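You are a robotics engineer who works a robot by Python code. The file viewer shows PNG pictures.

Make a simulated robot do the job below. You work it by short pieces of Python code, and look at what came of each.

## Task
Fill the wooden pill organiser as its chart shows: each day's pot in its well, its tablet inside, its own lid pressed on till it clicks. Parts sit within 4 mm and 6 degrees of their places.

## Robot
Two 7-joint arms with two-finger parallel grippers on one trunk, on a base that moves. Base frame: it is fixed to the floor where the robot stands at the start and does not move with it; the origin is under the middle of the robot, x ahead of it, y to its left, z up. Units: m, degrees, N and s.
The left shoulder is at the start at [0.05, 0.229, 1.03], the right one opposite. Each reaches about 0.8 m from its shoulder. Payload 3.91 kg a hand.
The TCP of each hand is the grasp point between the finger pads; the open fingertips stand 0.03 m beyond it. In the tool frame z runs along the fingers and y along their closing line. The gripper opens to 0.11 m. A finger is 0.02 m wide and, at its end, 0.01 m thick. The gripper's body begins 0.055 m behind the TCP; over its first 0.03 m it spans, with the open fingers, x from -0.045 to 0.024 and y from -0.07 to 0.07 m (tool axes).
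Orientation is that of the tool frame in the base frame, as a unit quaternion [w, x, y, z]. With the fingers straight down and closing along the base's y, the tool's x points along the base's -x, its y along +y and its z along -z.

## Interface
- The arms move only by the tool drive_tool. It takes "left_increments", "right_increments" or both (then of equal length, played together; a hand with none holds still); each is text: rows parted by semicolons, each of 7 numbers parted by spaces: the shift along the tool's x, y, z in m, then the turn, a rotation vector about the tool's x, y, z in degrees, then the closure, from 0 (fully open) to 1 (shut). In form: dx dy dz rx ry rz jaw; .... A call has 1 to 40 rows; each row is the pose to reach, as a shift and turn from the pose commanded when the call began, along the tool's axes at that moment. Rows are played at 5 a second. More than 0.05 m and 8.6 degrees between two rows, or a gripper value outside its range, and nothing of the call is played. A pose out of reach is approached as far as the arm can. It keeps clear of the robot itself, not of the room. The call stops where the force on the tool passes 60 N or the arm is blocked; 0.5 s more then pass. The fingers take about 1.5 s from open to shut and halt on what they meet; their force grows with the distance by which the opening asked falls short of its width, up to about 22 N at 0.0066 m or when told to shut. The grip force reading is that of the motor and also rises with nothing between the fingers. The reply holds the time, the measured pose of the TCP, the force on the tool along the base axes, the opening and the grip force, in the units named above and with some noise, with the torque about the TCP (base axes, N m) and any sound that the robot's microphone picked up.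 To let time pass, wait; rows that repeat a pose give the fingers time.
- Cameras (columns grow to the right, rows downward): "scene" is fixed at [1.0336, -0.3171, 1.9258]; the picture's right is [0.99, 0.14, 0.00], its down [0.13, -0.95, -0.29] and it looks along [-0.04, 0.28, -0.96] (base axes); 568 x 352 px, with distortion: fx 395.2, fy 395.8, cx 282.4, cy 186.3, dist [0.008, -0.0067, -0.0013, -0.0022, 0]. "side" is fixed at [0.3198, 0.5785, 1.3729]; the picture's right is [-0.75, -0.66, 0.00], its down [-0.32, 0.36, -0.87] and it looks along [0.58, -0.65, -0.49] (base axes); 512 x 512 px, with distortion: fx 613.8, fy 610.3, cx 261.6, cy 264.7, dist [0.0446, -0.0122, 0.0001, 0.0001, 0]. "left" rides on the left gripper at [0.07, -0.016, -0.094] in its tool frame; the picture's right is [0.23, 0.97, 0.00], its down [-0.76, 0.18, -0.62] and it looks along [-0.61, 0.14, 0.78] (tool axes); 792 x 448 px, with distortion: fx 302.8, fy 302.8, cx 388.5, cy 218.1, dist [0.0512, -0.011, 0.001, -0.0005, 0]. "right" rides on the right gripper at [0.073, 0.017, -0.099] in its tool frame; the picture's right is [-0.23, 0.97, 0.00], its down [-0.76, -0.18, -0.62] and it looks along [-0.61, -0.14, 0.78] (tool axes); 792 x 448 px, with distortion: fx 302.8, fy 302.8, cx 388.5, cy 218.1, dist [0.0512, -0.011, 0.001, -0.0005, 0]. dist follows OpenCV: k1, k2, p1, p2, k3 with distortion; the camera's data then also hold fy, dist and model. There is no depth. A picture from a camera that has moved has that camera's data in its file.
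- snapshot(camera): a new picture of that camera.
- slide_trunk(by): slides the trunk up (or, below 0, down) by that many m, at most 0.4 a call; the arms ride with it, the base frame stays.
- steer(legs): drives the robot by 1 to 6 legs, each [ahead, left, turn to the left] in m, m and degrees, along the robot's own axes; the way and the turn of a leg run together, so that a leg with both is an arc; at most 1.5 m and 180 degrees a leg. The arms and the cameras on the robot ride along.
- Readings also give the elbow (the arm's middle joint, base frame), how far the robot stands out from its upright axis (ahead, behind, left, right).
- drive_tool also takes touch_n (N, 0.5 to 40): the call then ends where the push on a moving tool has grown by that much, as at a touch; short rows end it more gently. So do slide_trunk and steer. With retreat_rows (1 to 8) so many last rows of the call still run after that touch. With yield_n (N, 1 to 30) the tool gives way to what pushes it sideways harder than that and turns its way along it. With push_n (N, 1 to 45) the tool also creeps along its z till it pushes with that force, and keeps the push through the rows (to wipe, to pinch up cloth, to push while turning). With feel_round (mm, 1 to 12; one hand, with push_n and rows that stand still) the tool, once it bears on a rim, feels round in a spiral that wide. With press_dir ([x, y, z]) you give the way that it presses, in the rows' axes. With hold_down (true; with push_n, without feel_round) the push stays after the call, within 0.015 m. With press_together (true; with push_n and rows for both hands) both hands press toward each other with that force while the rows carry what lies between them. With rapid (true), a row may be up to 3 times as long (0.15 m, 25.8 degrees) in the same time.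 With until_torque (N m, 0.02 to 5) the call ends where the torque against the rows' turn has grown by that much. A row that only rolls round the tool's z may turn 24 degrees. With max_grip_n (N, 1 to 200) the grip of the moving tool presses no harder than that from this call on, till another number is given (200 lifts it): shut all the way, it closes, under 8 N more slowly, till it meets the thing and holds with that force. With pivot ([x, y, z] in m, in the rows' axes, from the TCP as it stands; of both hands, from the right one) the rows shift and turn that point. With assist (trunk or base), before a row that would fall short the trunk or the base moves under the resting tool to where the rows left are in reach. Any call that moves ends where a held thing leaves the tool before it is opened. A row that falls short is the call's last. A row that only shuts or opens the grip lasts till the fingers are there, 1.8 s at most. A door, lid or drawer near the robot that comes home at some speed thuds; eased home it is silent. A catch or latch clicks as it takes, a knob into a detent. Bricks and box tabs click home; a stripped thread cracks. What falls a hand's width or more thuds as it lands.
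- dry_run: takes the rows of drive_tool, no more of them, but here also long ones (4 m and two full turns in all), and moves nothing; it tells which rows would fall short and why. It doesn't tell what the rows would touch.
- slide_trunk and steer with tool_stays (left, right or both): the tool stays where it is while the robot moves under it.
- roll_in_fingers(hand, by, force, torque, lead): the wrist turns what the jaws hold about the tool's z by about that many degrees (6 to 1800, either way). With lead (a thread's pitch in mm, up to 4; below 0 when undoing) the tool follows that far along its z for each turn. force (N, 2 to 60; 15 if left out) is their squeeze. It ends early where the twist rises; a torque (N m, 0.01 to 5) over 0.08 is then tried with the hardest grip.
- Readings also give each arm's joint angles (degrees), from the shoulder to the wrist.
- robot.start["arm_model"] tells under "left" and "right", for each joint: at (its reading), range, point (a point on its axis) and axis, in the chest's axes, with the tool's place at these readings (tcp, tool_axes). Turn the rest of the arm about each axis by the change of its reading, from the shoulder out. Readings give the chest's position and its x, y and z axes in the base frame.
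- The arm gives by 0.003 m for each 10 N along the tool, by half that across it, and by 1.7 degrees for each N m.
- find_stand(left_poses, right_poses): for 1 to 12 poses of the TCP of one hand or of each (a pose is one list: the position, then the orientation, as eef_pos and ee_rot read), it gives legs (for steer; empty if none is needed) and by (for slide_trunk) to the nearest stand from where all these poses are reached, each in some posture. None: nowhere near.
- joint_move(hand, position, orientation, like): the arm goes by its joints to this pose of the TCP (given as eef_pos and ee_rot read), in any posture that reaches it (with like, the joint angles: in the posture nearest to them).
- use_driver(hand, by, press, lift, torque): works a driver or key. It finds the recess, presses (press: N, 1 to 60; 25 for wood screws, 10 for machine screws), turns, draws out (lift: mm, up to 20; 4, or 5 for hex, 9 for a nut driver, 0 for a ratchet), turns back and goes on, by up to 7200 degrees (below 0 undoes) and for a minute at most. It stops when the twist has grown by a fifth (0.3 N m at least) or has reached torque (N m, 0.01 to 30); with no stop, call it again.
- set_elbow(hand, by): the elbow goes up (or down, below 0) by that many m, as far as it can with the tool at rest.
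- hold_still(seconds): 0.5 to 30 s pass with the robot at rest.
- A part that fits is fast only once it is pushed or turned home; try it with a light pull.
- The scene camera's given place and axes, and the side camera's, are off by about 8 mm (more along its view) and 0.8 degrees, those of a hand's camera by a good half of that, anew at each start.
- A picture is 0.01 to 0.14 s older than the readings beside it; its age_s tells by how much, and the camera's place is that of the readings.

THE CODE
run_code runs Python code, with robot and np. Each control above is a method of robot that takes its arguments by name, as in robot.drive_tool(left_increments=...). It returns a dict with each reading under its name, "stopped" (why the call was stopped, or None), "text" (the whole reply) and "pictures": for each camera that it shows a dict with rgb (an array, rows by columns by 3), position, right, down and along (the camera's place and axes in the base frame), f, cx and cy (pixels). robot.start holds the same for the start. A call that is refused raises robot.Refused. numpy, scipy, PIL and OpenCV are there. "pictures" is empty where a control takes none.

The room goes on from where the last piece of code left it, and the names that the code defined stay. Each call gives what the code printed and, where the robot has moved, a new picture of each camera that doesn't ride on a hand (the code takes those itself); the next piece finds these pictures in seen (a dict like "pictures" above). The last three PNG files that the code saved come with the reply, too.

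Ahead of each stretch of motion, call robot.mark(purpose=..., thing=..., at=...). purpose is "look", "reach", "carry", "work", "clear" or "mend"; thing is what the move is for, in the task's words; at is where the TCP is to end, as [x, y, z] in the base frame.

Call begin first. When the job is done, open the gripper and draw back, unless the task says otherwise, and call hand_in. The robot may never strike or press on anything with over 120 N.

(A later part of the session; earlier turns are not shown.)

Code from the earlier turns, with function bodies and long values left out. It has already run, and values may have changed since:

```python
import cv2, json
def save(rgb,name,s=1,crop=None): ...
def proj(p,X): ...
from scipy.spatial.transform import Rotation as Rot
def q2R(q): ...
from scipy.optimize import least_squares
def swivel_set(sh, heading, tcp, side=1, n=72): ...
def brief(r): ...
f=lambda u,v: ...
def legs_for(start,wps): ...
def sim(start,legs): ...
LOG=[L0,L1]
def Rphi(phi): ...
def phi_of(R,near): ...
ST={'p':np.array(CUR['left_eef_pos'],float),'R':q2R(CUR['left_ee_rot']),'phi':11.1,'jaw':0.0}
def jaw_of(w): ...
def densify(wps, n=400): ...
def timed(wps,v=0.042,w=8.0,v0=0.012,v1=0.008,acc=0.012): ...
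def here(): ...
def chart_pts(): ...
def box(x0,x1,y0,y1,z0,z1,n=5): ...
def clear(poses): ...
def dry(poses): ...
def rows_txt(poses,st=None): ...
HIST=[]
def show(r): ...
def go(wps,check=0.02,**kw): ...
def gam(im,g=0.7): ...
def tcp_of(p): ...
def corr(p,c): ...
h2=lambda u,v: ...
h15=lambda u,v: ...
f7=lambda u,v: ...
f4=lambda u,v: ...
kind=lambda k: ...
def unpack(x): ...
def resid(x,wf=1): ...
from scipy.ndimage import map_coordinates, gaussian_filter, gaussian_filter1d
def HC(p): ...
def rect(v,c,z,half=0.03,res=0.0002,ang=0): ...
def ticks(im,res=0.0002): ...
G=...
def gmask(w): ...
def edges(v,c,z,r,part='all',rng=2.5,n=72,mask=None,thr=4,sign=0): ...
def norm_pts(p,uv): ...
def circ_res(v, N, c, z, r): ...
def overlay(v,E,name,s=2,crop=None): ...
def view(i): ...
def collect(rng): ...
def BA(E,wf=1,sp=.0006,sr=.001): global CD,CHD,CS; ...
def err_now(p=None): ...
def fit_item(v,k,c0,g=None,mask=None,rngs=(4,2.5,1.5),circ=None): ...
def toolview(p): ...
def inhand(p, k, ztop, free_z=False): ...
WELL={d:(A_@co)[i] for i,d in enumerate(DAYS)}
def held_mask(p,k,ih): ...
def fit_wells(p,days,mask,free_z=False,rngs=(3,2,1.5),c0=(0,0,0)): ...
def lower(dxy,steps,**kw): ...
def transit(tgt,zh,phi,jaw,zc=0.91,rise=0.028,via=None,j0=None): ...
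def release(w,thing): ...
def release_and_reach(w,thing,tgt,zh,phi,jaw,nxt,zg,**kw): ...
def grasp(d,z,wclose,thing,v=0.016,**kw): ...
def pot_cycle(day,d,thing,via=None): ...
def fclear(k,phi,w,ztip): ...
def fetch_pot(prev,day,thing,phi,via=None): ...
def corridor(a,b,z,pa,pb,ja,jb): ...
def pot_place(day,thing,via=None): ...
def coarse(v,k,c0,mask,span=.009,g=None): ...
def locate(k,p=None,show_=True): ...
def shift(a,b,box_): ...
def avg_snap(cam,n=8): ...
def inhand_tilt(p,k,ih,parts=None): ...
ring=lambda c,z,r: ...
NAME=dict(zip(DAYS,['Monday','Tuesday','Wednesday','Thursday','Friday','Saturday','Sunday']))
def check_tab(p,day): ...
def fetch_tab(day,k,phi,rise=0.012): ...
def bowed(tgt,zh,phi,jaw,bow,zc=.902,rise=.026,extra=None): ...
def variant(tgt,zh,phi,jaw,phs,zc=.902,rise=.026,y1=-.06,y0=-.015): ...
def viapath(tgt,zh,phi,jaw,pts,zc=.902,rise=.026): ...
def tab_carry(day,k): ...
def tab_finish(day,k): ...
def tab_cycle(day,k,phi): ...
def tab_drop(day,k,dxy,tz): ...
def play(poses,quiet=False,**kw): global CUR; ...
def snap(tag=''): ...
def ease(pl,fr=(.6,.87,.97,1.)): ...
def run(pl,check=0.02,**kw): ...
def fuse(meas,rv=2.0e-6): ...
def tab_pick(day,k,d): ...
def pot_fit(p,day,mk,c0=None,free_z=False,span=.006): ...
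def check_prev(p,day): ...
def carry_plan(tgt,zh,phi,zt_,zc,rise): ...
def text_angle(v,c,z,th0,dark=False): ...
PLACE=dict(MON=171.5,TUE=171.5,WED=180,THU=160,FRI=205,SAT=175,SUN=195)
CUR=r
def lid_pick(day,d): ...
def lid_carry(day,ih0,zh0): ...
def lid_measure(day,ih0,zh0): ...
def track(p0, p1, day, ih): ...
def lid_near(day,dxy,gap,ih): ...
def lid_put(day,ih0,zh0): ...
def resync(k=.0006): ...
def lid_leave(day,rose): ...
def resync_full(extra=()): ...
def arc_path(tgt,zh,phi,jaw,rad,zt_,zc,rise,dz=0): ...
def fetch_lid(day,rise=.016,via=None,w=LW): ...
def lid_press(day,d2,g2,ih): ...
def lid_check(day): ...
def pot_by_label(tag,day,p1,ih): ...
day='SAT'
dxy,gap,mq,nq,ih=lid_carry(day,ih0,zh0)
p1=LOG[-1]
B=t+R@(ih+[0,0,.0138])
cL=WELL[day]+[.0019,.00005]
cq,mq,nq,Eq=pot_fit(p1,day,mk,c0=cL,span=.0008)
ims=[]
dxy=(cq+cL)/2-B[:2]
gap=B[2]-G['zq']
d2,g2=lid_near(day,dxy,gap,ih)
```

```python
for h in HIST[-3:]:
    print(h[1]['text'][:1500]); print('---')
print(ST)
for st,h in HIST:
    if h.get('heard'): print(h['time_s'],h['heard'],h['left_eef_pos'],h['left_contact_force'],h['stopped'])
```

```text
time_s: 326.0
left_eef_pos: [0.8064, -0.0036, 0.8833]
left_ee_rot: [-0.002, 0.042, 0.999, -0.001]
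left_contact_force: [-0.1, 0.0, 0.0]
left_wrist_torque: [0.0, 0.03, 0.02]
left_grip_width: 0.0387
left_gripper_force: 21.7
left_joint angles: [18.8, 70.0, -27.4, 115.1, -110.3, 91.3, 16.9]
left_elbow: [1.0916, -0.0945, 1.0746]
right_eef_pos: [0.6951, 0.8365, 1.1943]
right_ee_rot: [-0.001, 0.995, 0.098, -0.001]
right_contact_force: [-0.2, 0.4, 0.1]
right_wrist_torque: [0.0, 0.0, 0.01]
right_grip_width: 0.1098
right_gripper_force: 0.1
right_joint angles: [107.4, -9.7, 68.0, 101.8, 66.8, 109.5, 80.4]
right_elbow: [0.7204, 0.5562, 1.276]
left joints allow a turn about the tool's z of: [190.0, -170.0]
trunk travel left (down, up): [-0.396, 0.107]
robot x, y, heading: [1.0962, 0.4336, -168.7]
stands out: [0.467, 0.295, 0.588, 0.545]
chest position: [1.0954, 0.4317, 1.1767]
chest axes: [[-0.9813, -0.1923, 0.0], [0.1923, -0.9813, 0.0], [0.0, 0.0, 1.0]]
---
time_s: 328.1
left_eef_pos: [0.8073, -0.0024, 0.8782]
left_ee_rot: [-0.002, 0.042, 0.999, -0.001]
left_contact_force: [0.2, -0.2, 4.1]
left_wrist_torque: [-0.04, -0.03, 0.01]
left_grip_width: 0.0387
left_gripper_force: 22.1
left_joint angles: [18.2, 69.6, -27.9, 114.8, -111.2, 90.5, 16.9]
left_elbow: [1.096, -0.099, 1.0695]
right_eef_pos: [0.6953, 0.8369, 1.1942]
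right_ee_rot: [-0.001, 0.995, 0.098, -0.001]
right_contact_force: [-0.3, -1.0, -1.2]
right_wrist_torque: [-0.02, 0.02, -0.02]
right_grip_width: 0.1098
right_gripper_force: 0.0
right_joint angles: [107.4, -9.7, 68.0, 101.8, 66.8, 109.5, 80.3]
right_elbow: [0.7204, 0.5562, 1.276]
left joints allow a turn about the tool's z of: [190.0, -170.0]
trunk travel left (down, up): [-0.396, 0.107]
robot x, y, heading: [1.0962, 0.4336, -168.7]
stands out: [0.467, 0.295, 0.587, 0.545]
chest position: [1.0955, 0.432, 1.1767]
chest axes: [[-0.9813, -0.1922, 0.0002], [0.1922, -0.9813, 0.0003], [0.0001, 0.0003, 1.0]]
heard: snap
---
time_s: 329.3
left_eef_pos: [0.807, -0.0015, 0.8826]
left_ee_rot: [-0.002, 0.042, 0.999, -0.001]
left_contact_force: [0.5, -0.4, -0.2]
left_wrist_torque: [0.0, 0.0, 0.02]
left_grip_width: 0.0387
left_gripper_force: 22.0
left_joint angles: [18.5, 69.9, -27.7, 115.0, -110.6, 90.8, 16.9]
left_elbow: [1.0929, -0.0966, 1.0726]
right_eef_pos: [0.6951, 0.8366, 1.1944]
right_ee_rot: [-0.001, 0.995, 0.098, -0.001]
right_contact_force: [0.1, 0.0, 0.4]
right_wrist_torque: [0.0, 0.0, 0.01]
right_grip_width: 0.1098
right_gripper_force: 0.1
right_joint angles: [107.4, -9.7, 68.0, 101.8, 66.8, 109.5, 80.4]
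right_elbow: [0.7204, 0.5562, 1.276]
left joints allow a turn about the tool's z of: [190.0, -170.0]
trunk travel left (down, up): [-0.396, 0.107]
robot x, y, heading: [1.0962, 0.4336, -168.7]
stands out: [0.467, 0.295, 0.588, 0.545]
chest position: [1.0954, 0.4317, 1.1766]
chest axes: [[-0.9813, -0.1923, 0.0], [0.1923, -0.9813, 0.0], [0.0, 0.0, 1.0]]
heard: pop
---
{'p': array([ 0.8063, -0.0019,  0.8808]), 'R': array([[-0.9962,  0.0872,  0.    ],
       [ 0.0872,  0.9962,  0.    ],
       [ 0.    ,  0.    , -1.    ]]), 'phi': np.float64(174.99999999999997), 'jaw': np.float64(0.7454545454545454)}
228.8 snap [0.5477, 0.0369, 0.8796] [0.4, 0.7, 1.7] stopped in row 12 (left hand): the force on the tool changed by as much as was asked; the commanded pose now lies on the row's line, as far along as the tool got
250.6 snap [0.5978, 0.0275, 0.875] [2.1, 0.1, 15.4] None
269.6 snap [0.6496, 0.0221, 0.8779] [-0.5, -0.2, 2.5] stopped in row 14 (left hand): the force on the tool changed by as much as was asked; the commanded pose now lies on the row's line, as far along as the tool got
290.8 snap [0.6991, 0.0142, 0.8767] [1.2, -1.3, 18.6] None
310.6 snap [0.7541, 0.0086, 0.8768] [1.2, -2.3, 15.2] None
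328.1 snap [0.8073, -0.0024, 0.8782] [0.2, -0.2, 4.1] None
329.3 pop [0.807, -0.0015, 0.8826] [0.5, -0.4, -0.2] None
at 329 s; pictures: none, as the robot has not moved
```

```python
pu=LOG[-1]
h=np.array(here()); robot.mark(purpose='mend',thing=f'{NAME[day]} lid',at=[float(h[0]),float(h[1]),float(h[2]+.009)])
r=play([h+[0,0,.009*f,0,0] for f in(.2,.55,.85,.97,1.)])
p2=snap('m'+day);p2['rgb']=avg_snap('left',4)
ih2,m,E1=inhand(p2,'lid',ih[2],False); t,R=tcp_of(p2); B2=t+R@(ih2+[0,0,.0138]); print('inhand',ih2*1e3,m,'gap',(B2[2]-G['zq'])*1e3)
c,e,n=track(p1,p2,day,ih); cP=cq+c[:2]; print('track',c*1e3,e,n,'dxy',(cP-B2[:2])*1e3)
v=HC(p2)
overlay(p2,[proj(v,ring(cP,G['zq']+c[2],G['rpo'])),proj(v,ring(cP,G['zq']+c[2],G['rpi']))]+E1,'a.png',7,(325,95,445,225))
save(gam(p2['rgb']),'b.png',7,(325,95,445,225))
```

```text
t 330.5 stop None pos [ 0.8064 -0.0018  0.8907] err mm [0.1 0.1 0.9] roterr [-0.1   0.23  0.19] F [0.9, -0.5, -0.3] w 0.0387 g 22.0
   q [19.3, 70.3, -27.2, 115.6, -109.7, 92.0, 17.3] elbow [1.0926, -0.0972, 1.0742] chest [1.0954, 0.4317, 1.1767]
   ++ left joints allow a turn about the tool's z of [190.0, -160.0]
inhand [ 0.9172 -0.0823 22.6246] 0.20002053087749638 gap 8.835027738463118
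track [-0.6354  1.3359 -0.0932] 0.058130849438324174 9228 dxy [0.2462 1.0904]
at 331 s; pictures: scene, side, a.png, b.png
```

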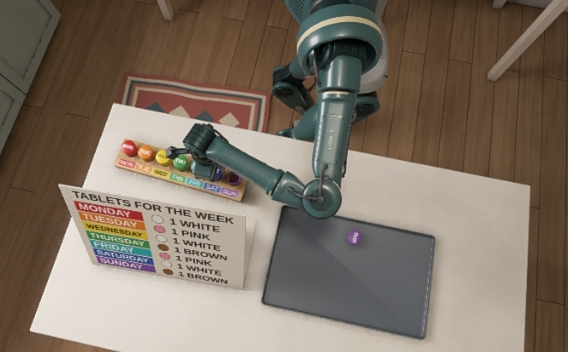

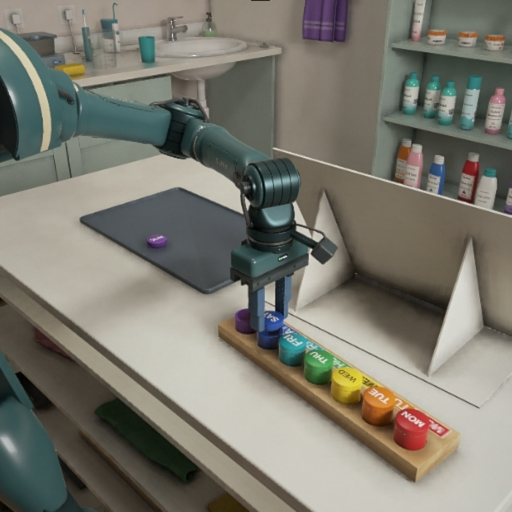

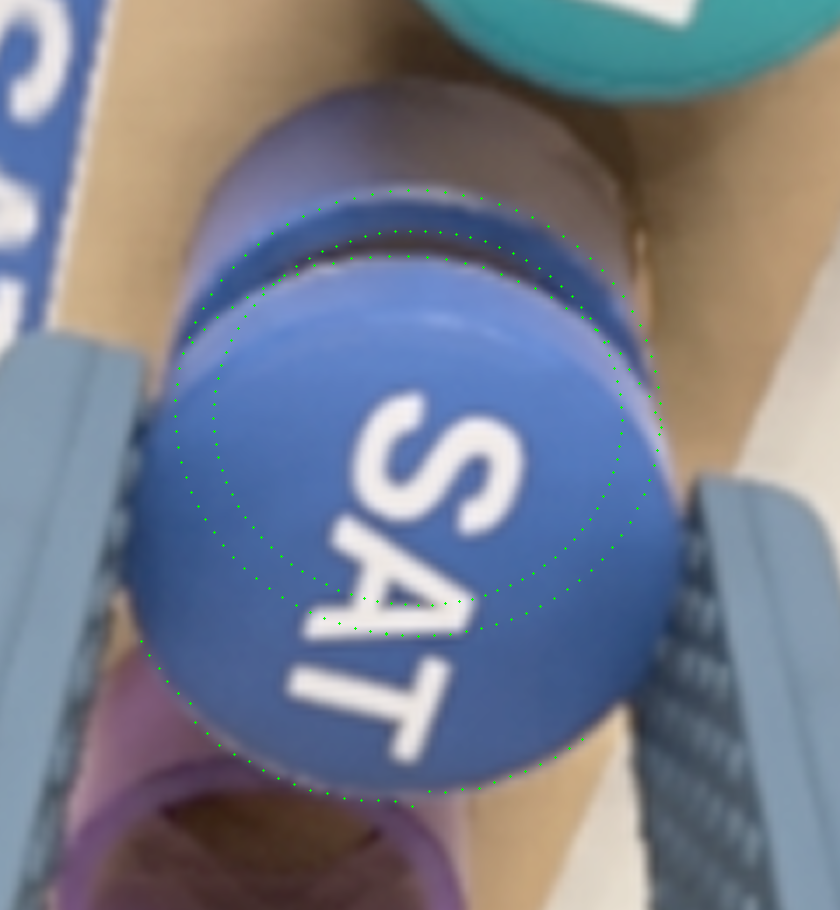

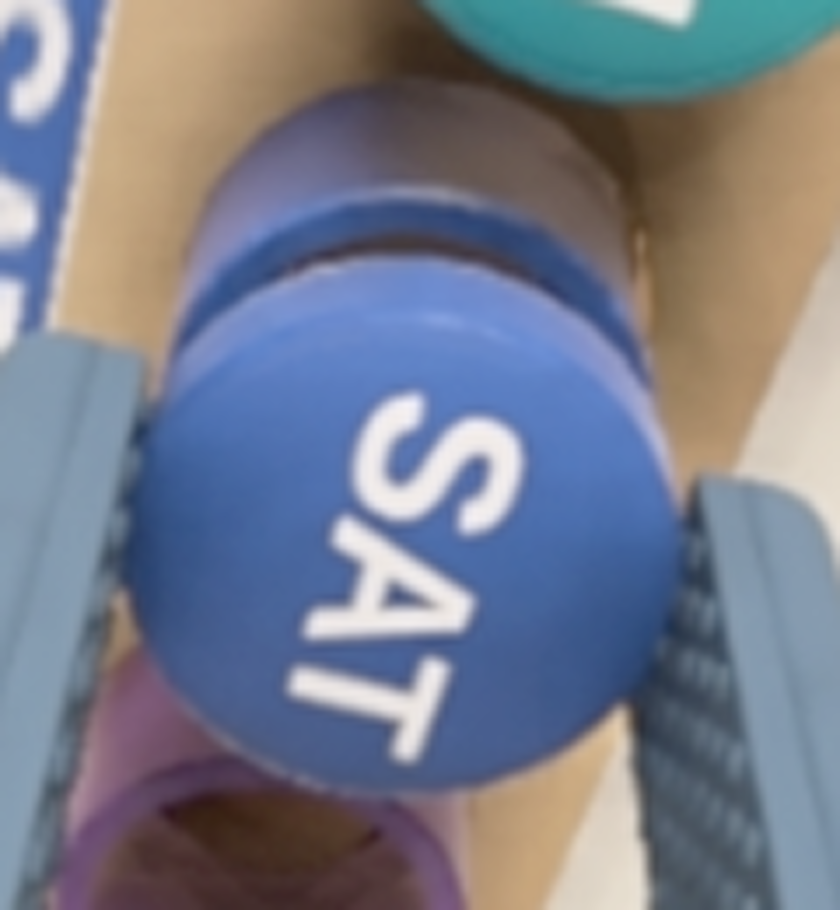

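```python
mk=held_mask(p2,'lid',ih2)
def rim_fit2(p,c0,z,mk,rngs=(2,1.5,1.2),parts=(('rpi','all',1),('rpo','all',0))):
    v=HC(p);c=np.array(c0,float)
    for rng in rngs:
        E=[(rk,edges(v,c,z,G[rk],part,rng,n=160,mask=mk,sign=sg)) for rk,part,sg in parts];E=[(rk,uv,norm_pts(v,uv)) for rk,uv in E if len(uv)>2]
        r_=least_squares(lambda c:np.concatenate([circ_res(v,N,c,z,G[rk]) for rk,uv,N in E]),c,loss='soft_l1',f_scale=.3,x_scale=1e-3);c=r_.x
    return c,np.median(np.abs(r_.fun)),len(r_.fun),[e[1] for e in E]
# body silhouette and rim: register the pot's look in this view with the view before the first press
v1,v2=HC(p1),HC(p2)
a_=np.radians(np.linspace(175-75,175+75,120));X=[]
for rr in np.arange(.0150,.0192,.0003): X.append(np.c_[cq[0]+rr*np.cos(a_),cq[1]+rr*np.sin(a_),np.full(len(a_),G['zq'])])
for zz in np.arange(G['zq']-.004,G['zq'],.0005): X.append(np.c_[cq[0]+G['rpo']*np.cos(a_),cq[1]+G['rpo']*np.sin(a_),np.full(len(a_),zz)])
X=np.vstack(X);ok=np.ones(len(X),bool)
for p_,v_,off in((p1,v1,0),(p2,v2,np.r_[cP-cq-[0,.001],0])):
    uv=proj(v_,X+off);ok&=map_coordinates(held_mask(p_,'lid',ih),[uv[:,1],uv[:,0]],order=0)==0
X=X[ok];print(len(X))
g1,g2_=[cv2.GaussianBlur(p_['rgb'].astype(np.float32),(0,0),.6) for p_ in(p1,p2)]
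def sm(g,v,X):
    uv=proj(v,X);s=np.stack([map_coordinates(g[...,k],[uv[:,1],uv[:,0]],order=1) for k in range(3)],1);s=s-s.mean(0);return s/s.std()
s0=sm(g1,v1,X);rr=least_squares(lambda c:(sm(g2_,v2,X+[c[0],c[1],0])-s0).ravel(),cP-cq-[0,.001],x_scale=1e-3,jac='3-point',loss='soft_l1',f_scale=.3)
cN=cq+rr.x;print('pot now - label-tracked',(cN-cP)*1e3,np.std(rr.fun),'dxy',(cN-B2[:2])*1e3)
overlay(p2,[proj(v2,ring(cN,G['zq'],G['rpo'])),proj(v2,ring(cN,G['zq'],G['rpi'])),proj(v2,ring(cN,G['zw'],G['rpo']))],'a.png',9,(335,95,435,175))
```

```text
1719
pot now - label-tracked [-0.0007 -0.9978] 0.33819455 dxy [0.2455 0.0927]
at 331 s; pictures: a.png
```

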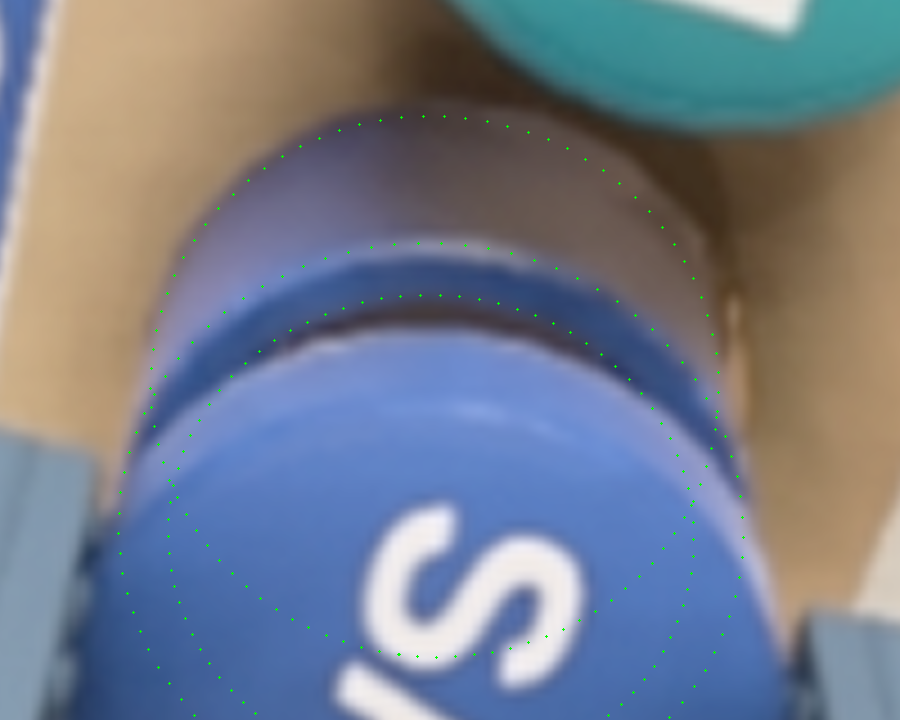

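```python
g1,g2_=g1.astype(float),g2_.astype(float);s0=sm(g1,v1,X)
best=min((np.abs(sm(g2_,v2,X+[dx,dy,0])-s0).mean(),dx,dy) for dx in np.arange(-.003,.003,.0001) for dy in np.arange(-.003,.003,.0001))
cN=cq+best[1:];print(best,'pot now - label-tracked',(cN-cP)*1e3,'dxy',(cN-B2[:2])*1e3)
ims=[]
overlay(p1,[proj(v1,ring(cq,G['zq'],G['rpo'])),proj(v1,ring(cq,G['zq'],G['rpi'])),proj(v1,ring(cq,G['zw'],G['rpo']))],'a.png',9,(335,95,435,175))
overlay(p2,[proj(v2,ring(cN,G['zq'],G['rpo'])),proj(v2,ring(cN,G['zq'],G['rpi'])),proj(v2,ring(cN,G['zw'],G['rpo']))],'b.png',9,(335,95,435,175))
save(gam(avg_snap('side',6)),'c.png',8,(215,285,335,375))
```

```text
(np.float64(0.21042495177552853), np.float64(-0.0003000000000000047), np.float64(0.0003999999999999941)) pot now - label-tracked [ 0.3354 -0.9359] dxy [0.5816 0.1545]
at 331 s; pictures: a.png, b.png, c.png
```

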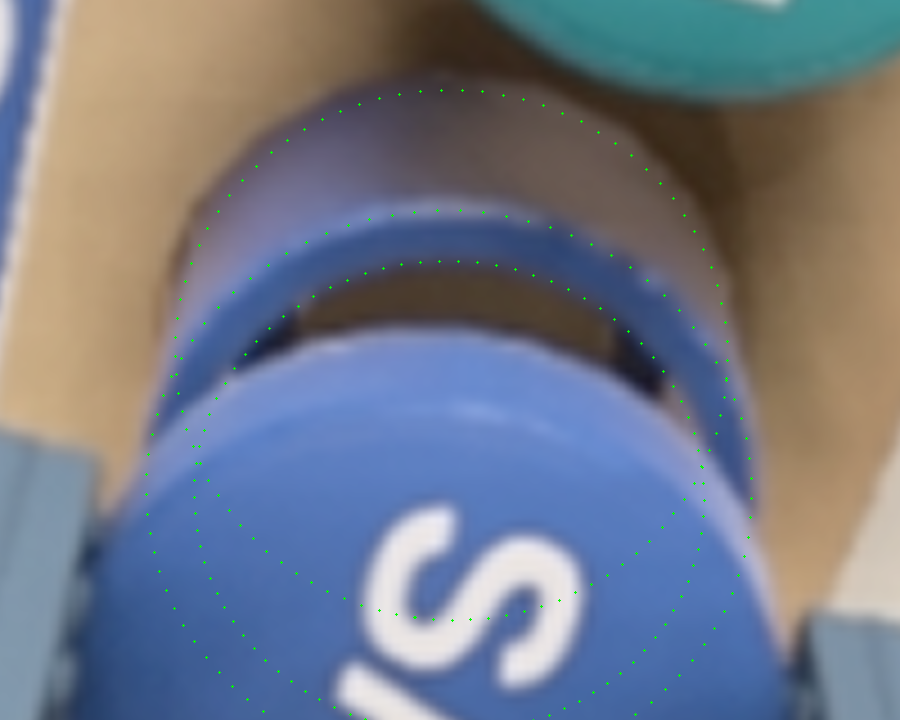

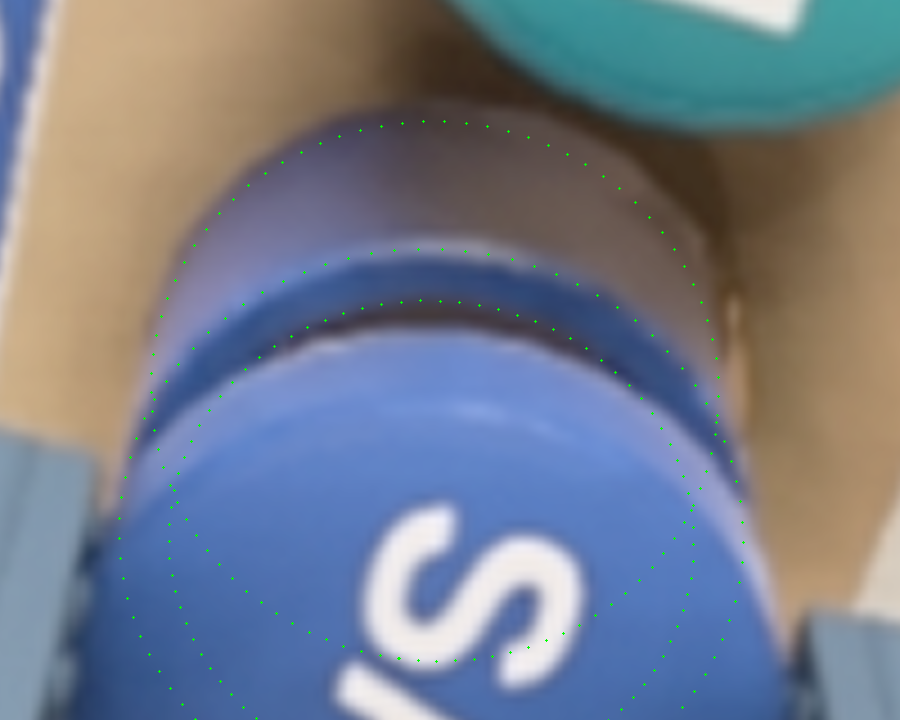

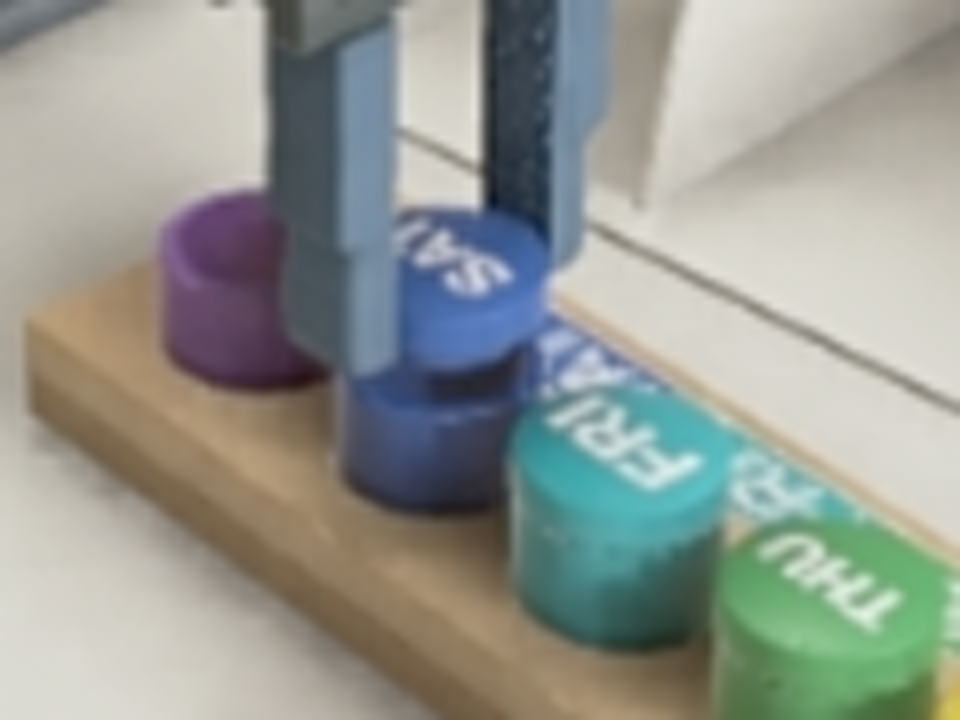

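```python
robot.mark(purpose='work',thing=f'{NAME[day]} lid',at=[*map(float,WELL[day]),0.877])
g2=B2[2]-G['zq']
s=np.array([.8,2,3,2.6,1.8,1.5,1.3,1.2,1,.6]);r=play(lower([.0005,.0004],s/s.sum()*(g2+.0055+.001)),touch_n=12);top=r['left_eef_pos'][2]-ih[2];print('heard:',r.get('heard'),'lid top at',top)
assert top<.8575
r=play([here()]*5,push_n=20);print('heard:',r.get('heard'),r['left_eef_pos'][2]-ih[2])
p=snap('e'+day);save(gam(avg_snap('left',3)),'c.png',5,(300,70,470,260))
```

```text
t 332.7 stop None pos [ 0.8079 -0.0005  0.8778] err mm [1.1 0.9 3.4] roterr [-0.22  0.12  0.19] F [-0.2, -0.7, 5.7] w 0.0387 g 22.3
   q [18.1, 69.8, -28.0, 115.1, -111.2, 90.3, 17.1] elbow [1.0907, -0.0981, 1.071] chest [1.0955, 0.4319, 1.1767]
   ++ left joints allow a turn about the tool's z of [190.0, -170.0]
   ++ heard snap
heard: snap lid top at 0.8551752286619585
t 334.1 stop None pos [ 0.8062 -0.0009  0.8736] err mm [-0.   0.1  6.1] roterr [-0.09  0.58  0.41] F [-0.3, 0.6, 16.1] w 0.0388 g 22.3
   q [17.6, 69.6, -28.2, 114.7, -111.8, 89.3, 17.0] elbow [1.0949, -0.095, 1.0705] chest [1.0949, 0.4319, 1.1766]
   ++ left_mean force [0.6, -0.28, 14.39]
   ++ right_mean force [-0.21, 0.18, 0.24]
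   ++ left joints allow a turn about the tool's z of [190.0, -170.0]
heard: None 0.8509752286619585
at 334 s; pictures: scene, side, c.png
```

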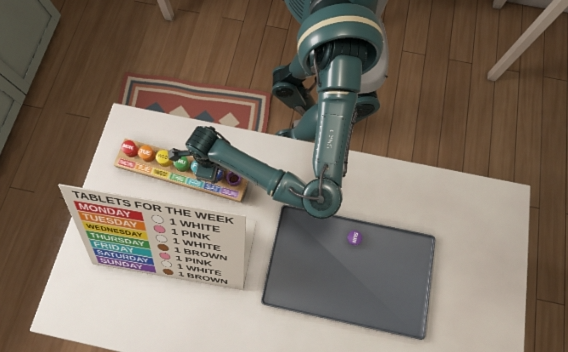

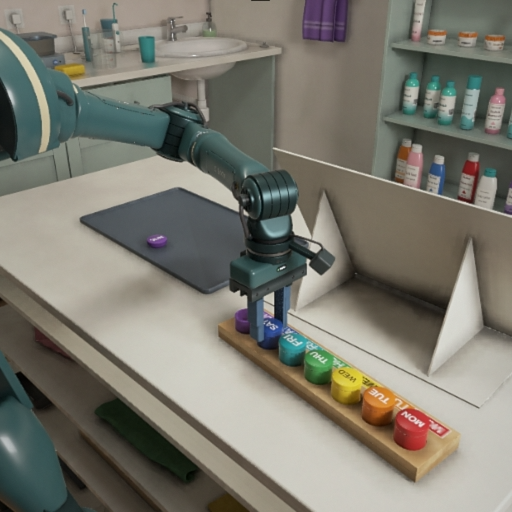

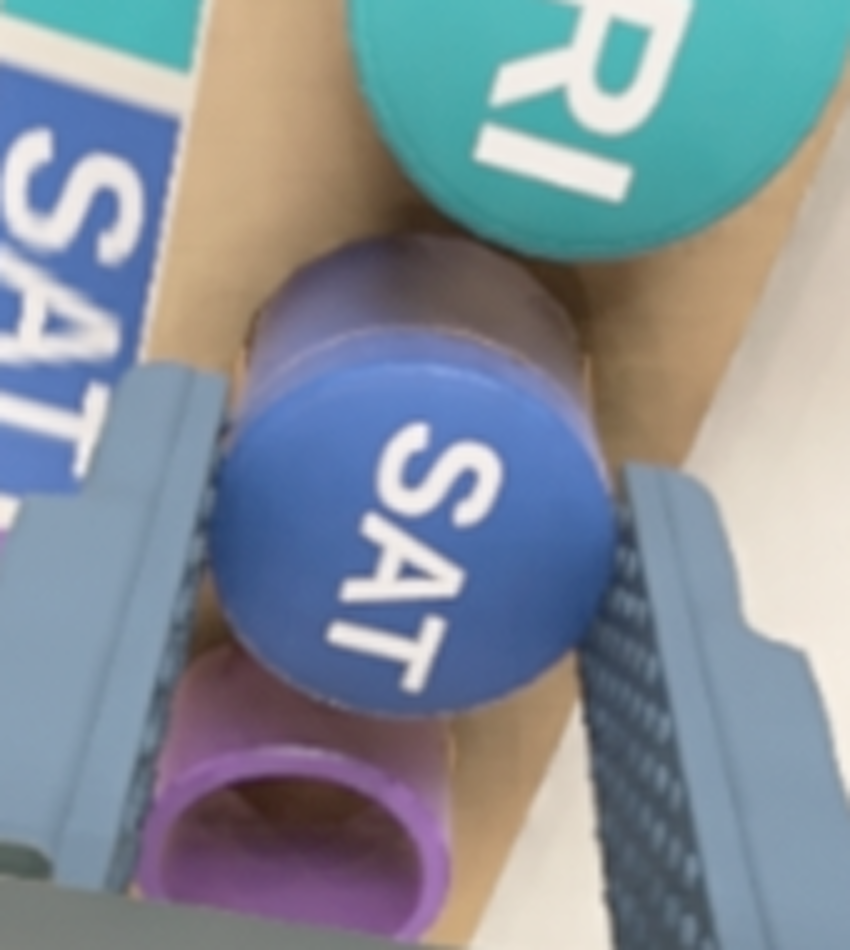

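```python
rose=lid_check('SAT'); print(CUR.get('heard'))
```

```text
t 335.3 stop None pos [ 0.8075 -0.001   0.8783] err mm [ 1.3 -0.  -1.4] roterr [0.13 0.34 0.3 ] F [-1.2, 0.1, -0.8] w 0.0384 g 21.9
   q [18.1, 70.0, -28.0, 115.1, -110.9, 90.2, 17.1] elbow [1.0944, -0.0963, 1.0738] chest [1.0934, 0.432, 1.1778]
   ++ left joints allow a turn about the tool's z of [190.0, -170.0]
rose mm 4.8222207468654466
None
at 335 s; pictures: scene, side, c.png
```

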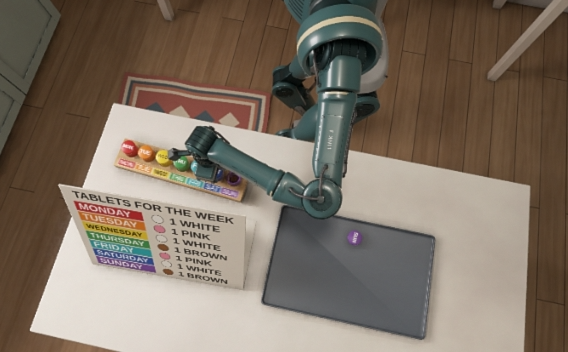

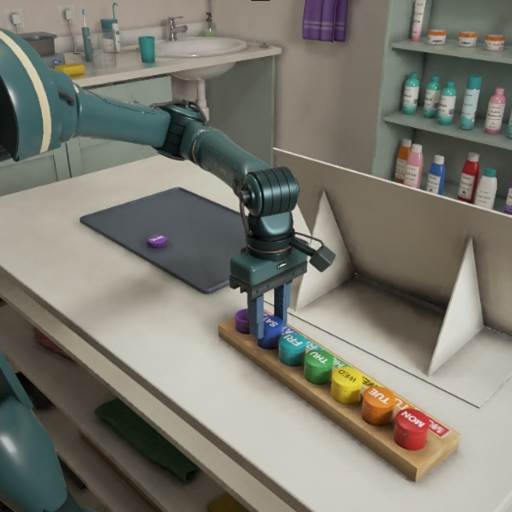

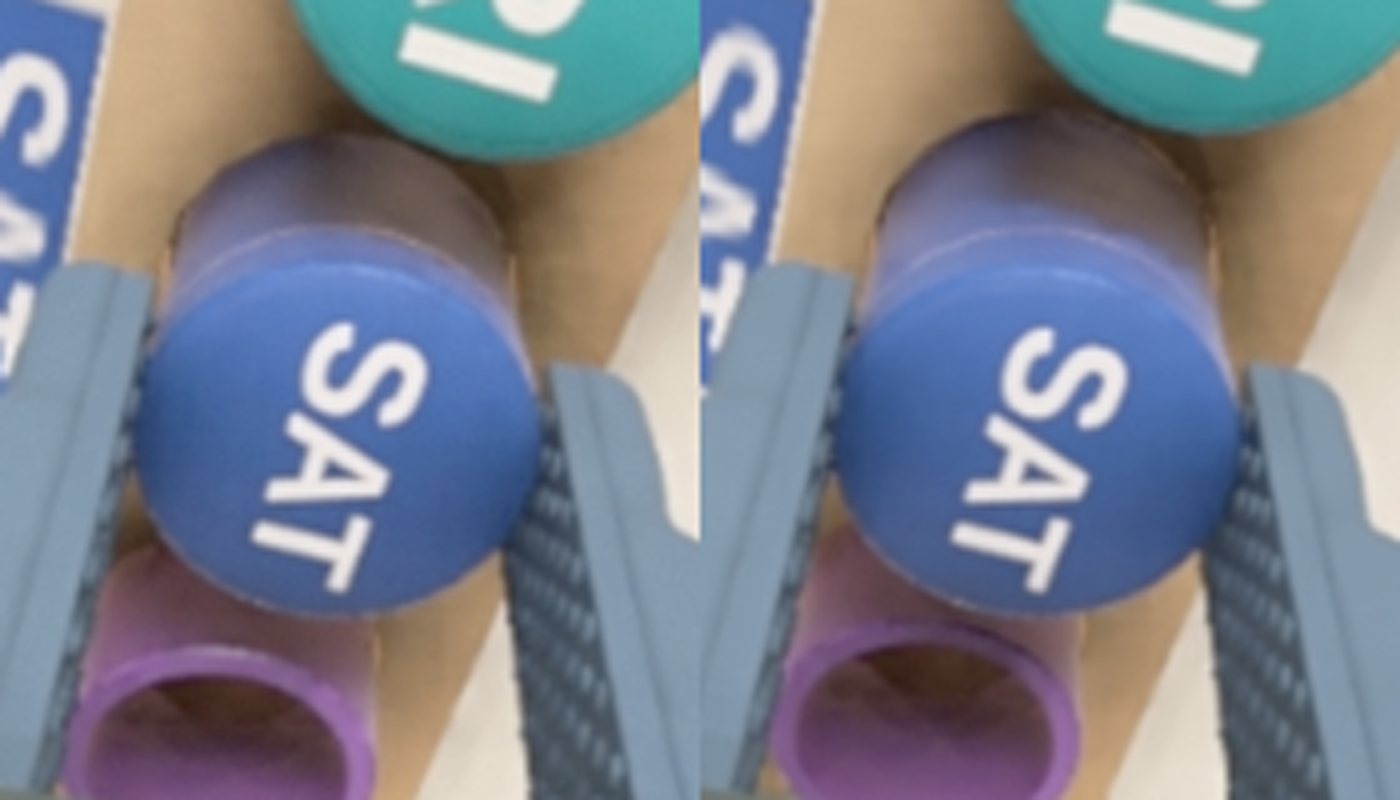

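```python
lid_leave('SAT',.0045)
print(CUR['text'][:300], CUR.get('heard'))
p=snap('fSAT');t,R=tcp_of(p);print(t-ST['p'],Rot.from_matrix(R@ST['R'].T).as_rotvec(degrees=True),Rot.from_matrix(q2R(CUR['left_ee_rot'])@ST['R'].T).as_rotvec(degrees=True))
save(gam(avg_snap('left',3)),'c.png',5,(300,70,470,260))
```

```text
t 336.2 stop None pos [ 0.8071 -0.0007  0.8733] err mm [-1.   0.7  0.4] roterr [0.02 0.46 0.19] F [-2.9, 1.2, 0.7] w 0.0384 g 21.7
   q [17.5, 70.0, -28.2, 115.0, -111.4, 89.4, 17.1] elbow [1.0943, -0.0967, 1.0722] chest [1.0932, 0.432, 1.1779]
   ++ left joints allow a turn about the tool's z of [190.0, -170.0]
time_s: 336.8
left_eef_pos: [0.8092, -0.0012, 0.8728]
left_ee_rot: [-0.001, 0.042, 0.999, 0.0]
left_contact_force: [-0.4, -0.7, 0.2]
left_mean force: [-0.99, -0.24, 0.38]
left_wrist_torque: [-0.05, 0.0, -0.02]
left_grip_width: 0.0535
left_gripper_force: 0.0
left_joint angles: [17.5, 69.9, -28.3, 114 None
[0.0003 0.0001 0.0014] [-0.0288  0.1302  0.1671] [0.005  0.1145 0.1852]
at 337 s; pictures: scene, side, c.png
```

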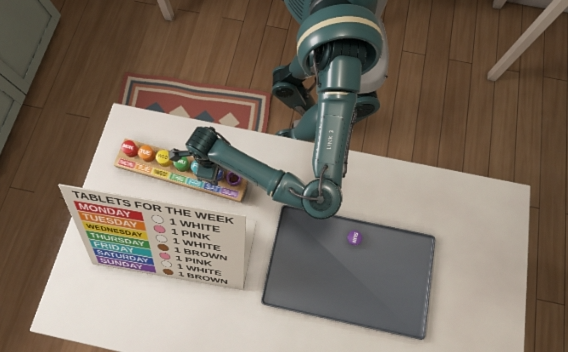

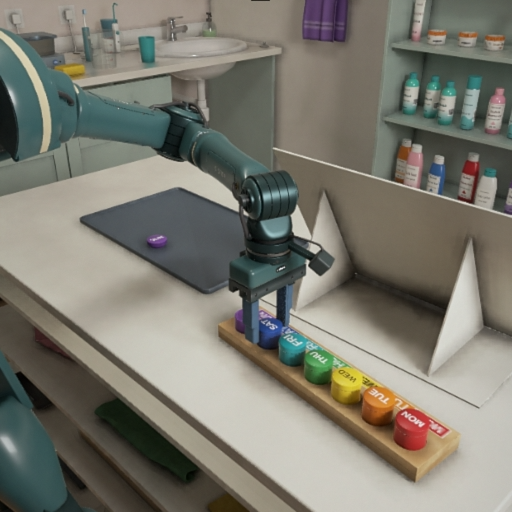

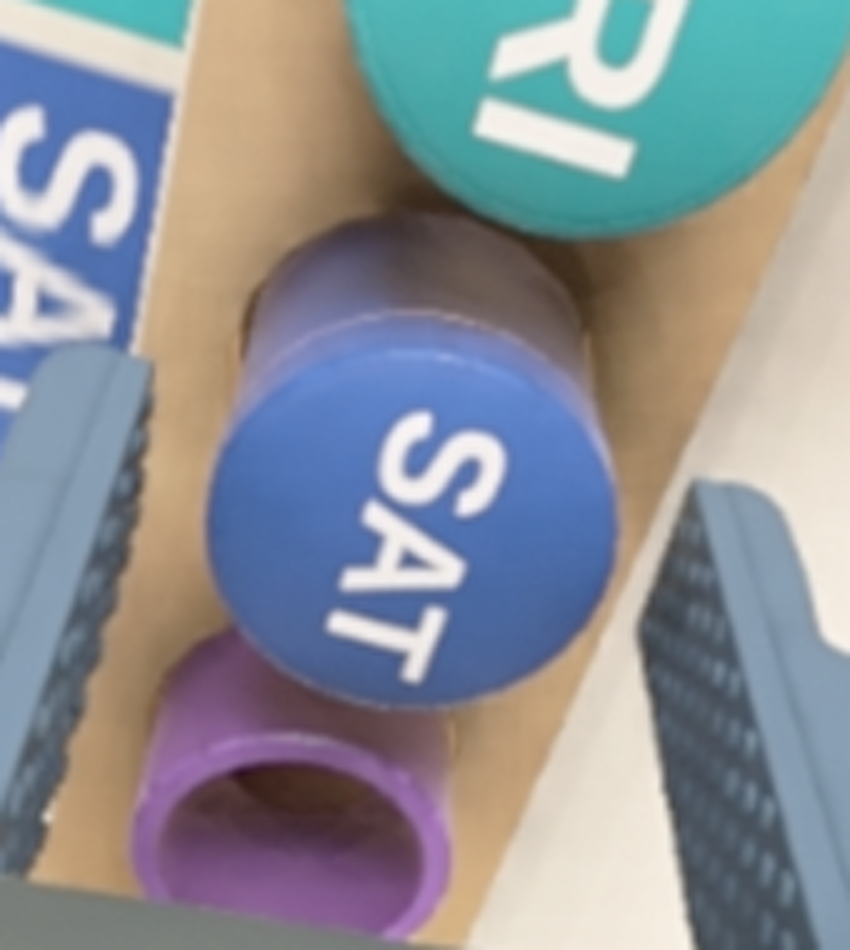

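```python
day='SUN'
d=fetch_lid(day,rise=.021); print(d, CUR.get('heard'))
```

```text
finger room (27, 'rim')
t 340.5 stop None pos [ 1.2154 -0.1273  0.8616] err mm [-0.1 -0.4 -0.4] roterr [0.15 0.17 0.17] F [0.0, 0.7, -0.2] w 0.0535 g 0.1
   q [45.7, 135.3, -115.7, 113.2, -69.1, 27.4, -135.7] elbow [1.2847, -0.0006, 1.3155] chest [1.0934, 0.432, 1.1782]
   ++ left joints allow a turn about the tool's z of [40.0, -360.0]
lidSUN seen at [ 1.2149 -0.1271] prior [ 1.2155 -0.1269] offset from TCP mm [-0.0456  0.0537] fit 0.11 64
[-0.  0.] None
at 341 s; pictures: scene, side, a.png
```

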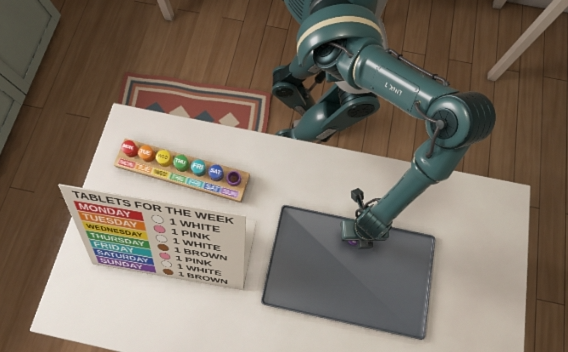

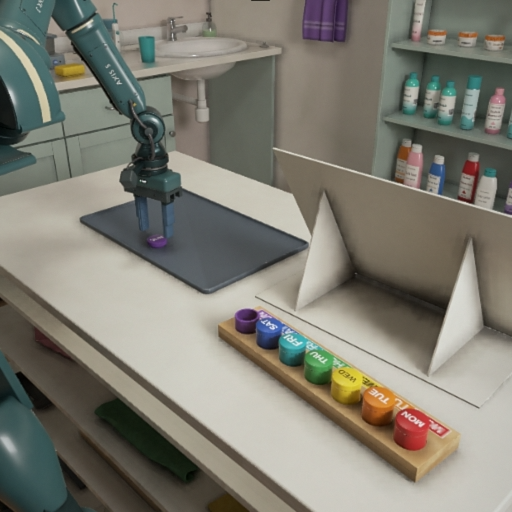

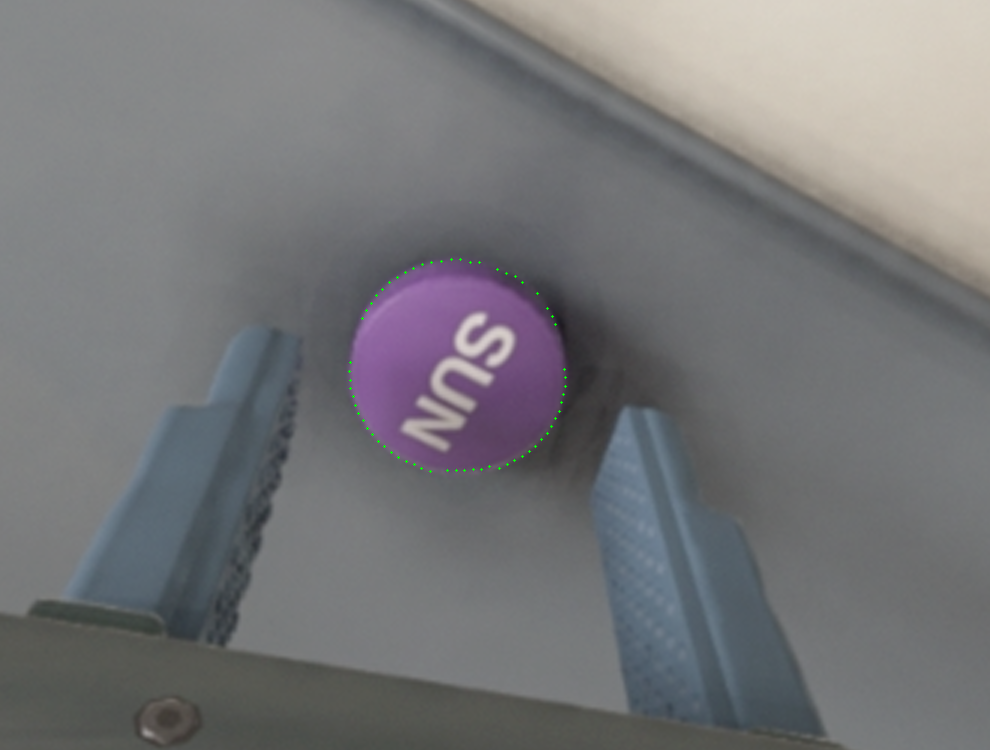

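```python
ih0,zh0=lid_pick(day,d)
assert abs(ih0[1])<.002 and abs(ih0[0])<.004
w=WELL[day];pl=carry_plan(w+[.0015,.0008],0.895,PLACE[day],.880,.912,.022)
robot.mark(purpose='carry',thing=f'{NAME[day]} lid',at=[*map(float,w),0.878])
r=run(np.vstack([pl]));assert r['stopped'] is None and r['left_grip_width']>.035
dxy,gap,mq,nq,ih=lid_measure(day,ih0,zh0)
p1=LOG[-1]; t,R=tcp_of(p1); B=t+R@(ih+[0,0,.0138])
for tag in ['dSUN','tSUN']:
    cA,c_,e_=pot_by_label(tag,day,p1,ih); print('   ',tag,'dxy',(cA-B[:2])*1e3)
```

```text
t 342.2 stop None pos [ 1.2144 -0.1258  0.8395] err mm [-0.7  1.2 -0.3] roterr [0.15 0.17 0.17] F [-0.5, -0.5, 0.4] w 0.0383 g 22.0
   q [46.2, 131.3, -119.0, 111.5, -70.5, 23.7, -133.8] elbow [1.2789, -0.0144, 1.3042] chest [1.0934, 0.432, 1.1782]
   ++ left_mean force [-0.21, -0.01, 0.19]
   ++ right_mean force [0.11, 0.02, 0.08]
   ++ left joints allow a turn about the tool's z of [40.0, -360.0]
in hand [-1.613   0.1618 23.9927] 0.22 by height 23.025758619000026
0 0.055 every row is in reach
t 346.1 stop None pos [ 0.8553 -0.0095  0.8971] err mm [-1.4 -0.5  2.1] roterr [-0.01  0.11 -0.09] F [0.8, -0.7, 0.0] w 0.0383 g 21.8
   q [2.4, 88.1, -19.7, 123.4, -101.3, 76.6, 32.0] elbow [1.1296, -0.1127, 1.1582] chest [1.094, 0.4322, 1.1758]
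   ++ left joints allow a turn about the tool's z of [200.0, -140.0]
inhand [-1.3591 -0.0068 23.4722] (was -1.3166229678686496 ) 0.1 pot-well [1.8349 1.2093] 0.03 35 dxy [0.2381 1.3048] plug above rim 14.096649211885248
dSUN [3.0325 0.4259] 0.1 109 track [-0.8151  0.9044 -1.1618] 0.1 8565 -> [2.2174 1.3303]
    dSUN dxy [0.6206 1.4259]
tSUN [2.2902 0.7824] 0.08 50 track [ 0.213   0.6472 -1.8504] 0.11 9872 -> [2.5032 1.4296]
    tSUN dxy [0.9064 1.5252]
at 346 s; pictures: scene, side, a.png, b.png
```

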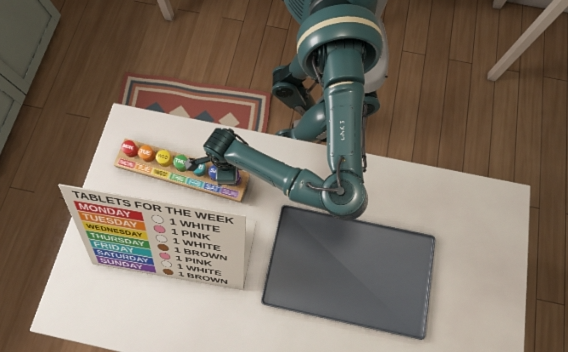

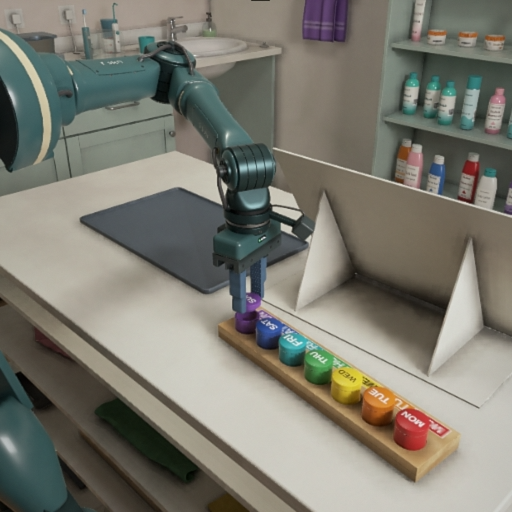

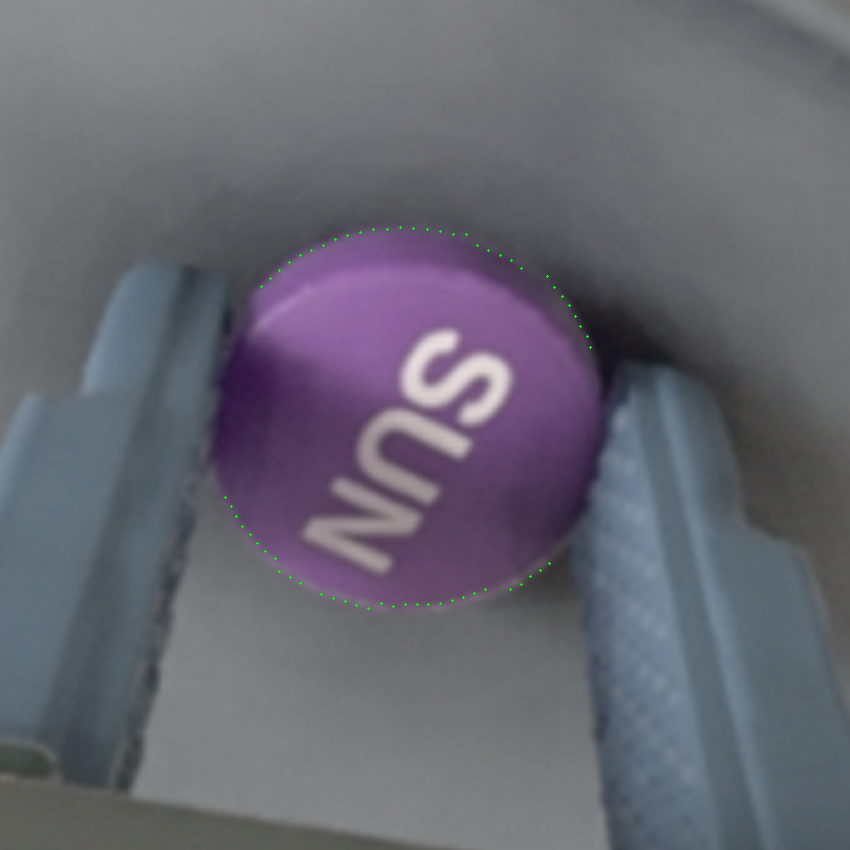

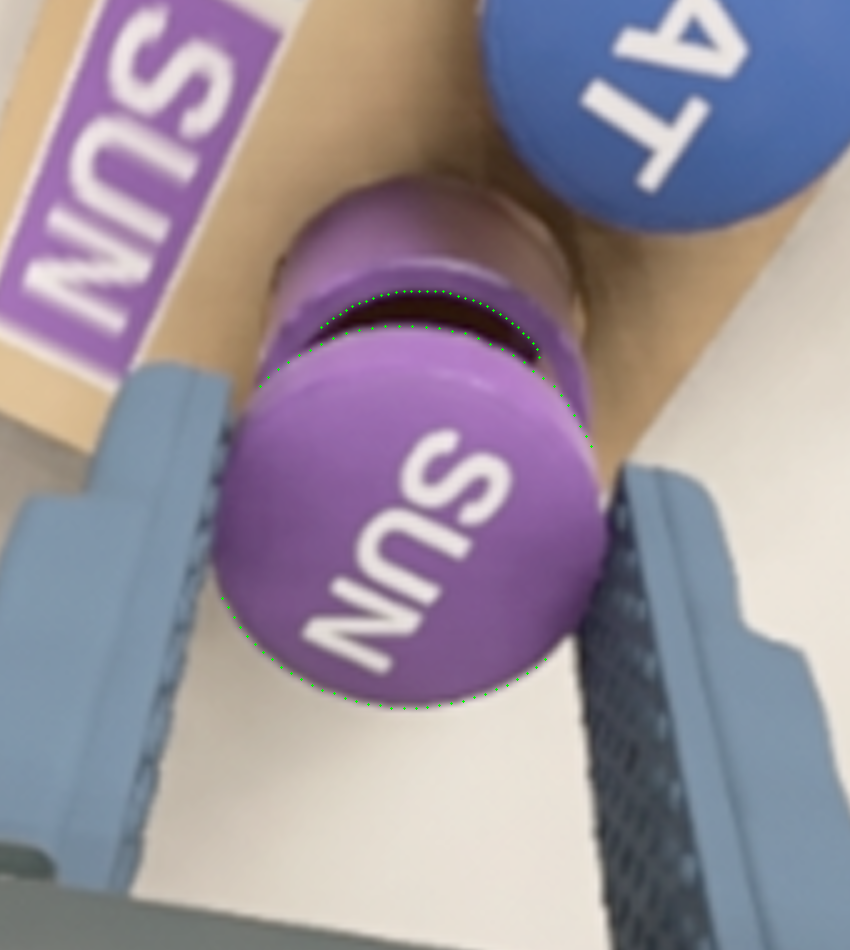

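```python
d2,g2=lid_near(day,dxy+[.0002,0],gap,ih)
robot.mark(purpose='work',thing=f'{NAME[day]} lid',at=[*map(float,WELL[day]),0.877])
s=np.array([.3,.9,1.3,1.5,1.5,1.3,1.2,1,.5]);r=play(lower(d2*.8,s/s.sum()*(g2+.0055+.001)),touch_n=12);top=r['left_eef_pos'][2]-ih[2];print('heard:',r.get('heard'),'lid top at',top)
assert top<.8572
r=play([here()]*5,push_n=18);print('heard:',r.get('heard'))
p=snap('e'+day);save(gam(avg_snap('left',3)),'c.png',5,(300,70,470,260))
```

```text
t 347.5 stop None pos [ 0.8567 -0.0094  0.8849] err mm [ 0.2 -1.   1.6] roterr [-0.01  0.11 -0.09] F [0.1, -0.9, 0.0] w 0.0383 g 21.9
   q [1.8, 86.6, -20.6, 122.9, -103.4, 76.1, 32.1] elbow [1.1283, -0.1103, 1.1504] chest [1.094, 0.4322, 1.1758]
   ++ left joints allow a turn about the tool's z of [200.0, -140.0]
track [0.3939 0.236  0.0637] 0.09 9846 dxy now [0.0802 0.2463] gap 1.9591465553414844
t 349.6 stop None pos [ 0.8563 -0.0083  0.8789] err mm [-0.2  0.1  3.9] roterr [-0.13  0.22 -0.09] F [0.9, -1.0, 3.7] w 0.0385 g 21.5
   q [1.7, 85.1, -21.2, 122.5, -105.1, 76.4, 32.2] elbow [1.1309, -0.1119, 1.1437] chest [1.0942, 0.4324, 1.1759]
   ++ left joints allow a turn about the tool's z of [200.0, -140.0]
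   ++ heard snap
heard: snap lid top at 0.8554277653477309
t 350.8 stop None pos [ 0.8552 -0.008   0.8759] err mm [ 0.4 -0.   6.5] roterr [-0.25  0.33 -0.2 ] F [2.6, -0.3, 17.5] w 0.0383 g 22.2
   q [1.8, 84.5, -21.3, 122.2, -105.6, 76.6, 31.9] elbow [1.1304, -0.1093, 1.1394] chest [1.0946, 0.4325, 1.1767]
   ++ left_mean force [2.47, -0.25, 14.54]
   ++ right_mean force [-0.23, -0.06, -0.15]
   ++ left joints allow a turn about the tool's z of [200.0, -160.0]
heard: None
at 351 s; pictures: scene, side, c.png
```

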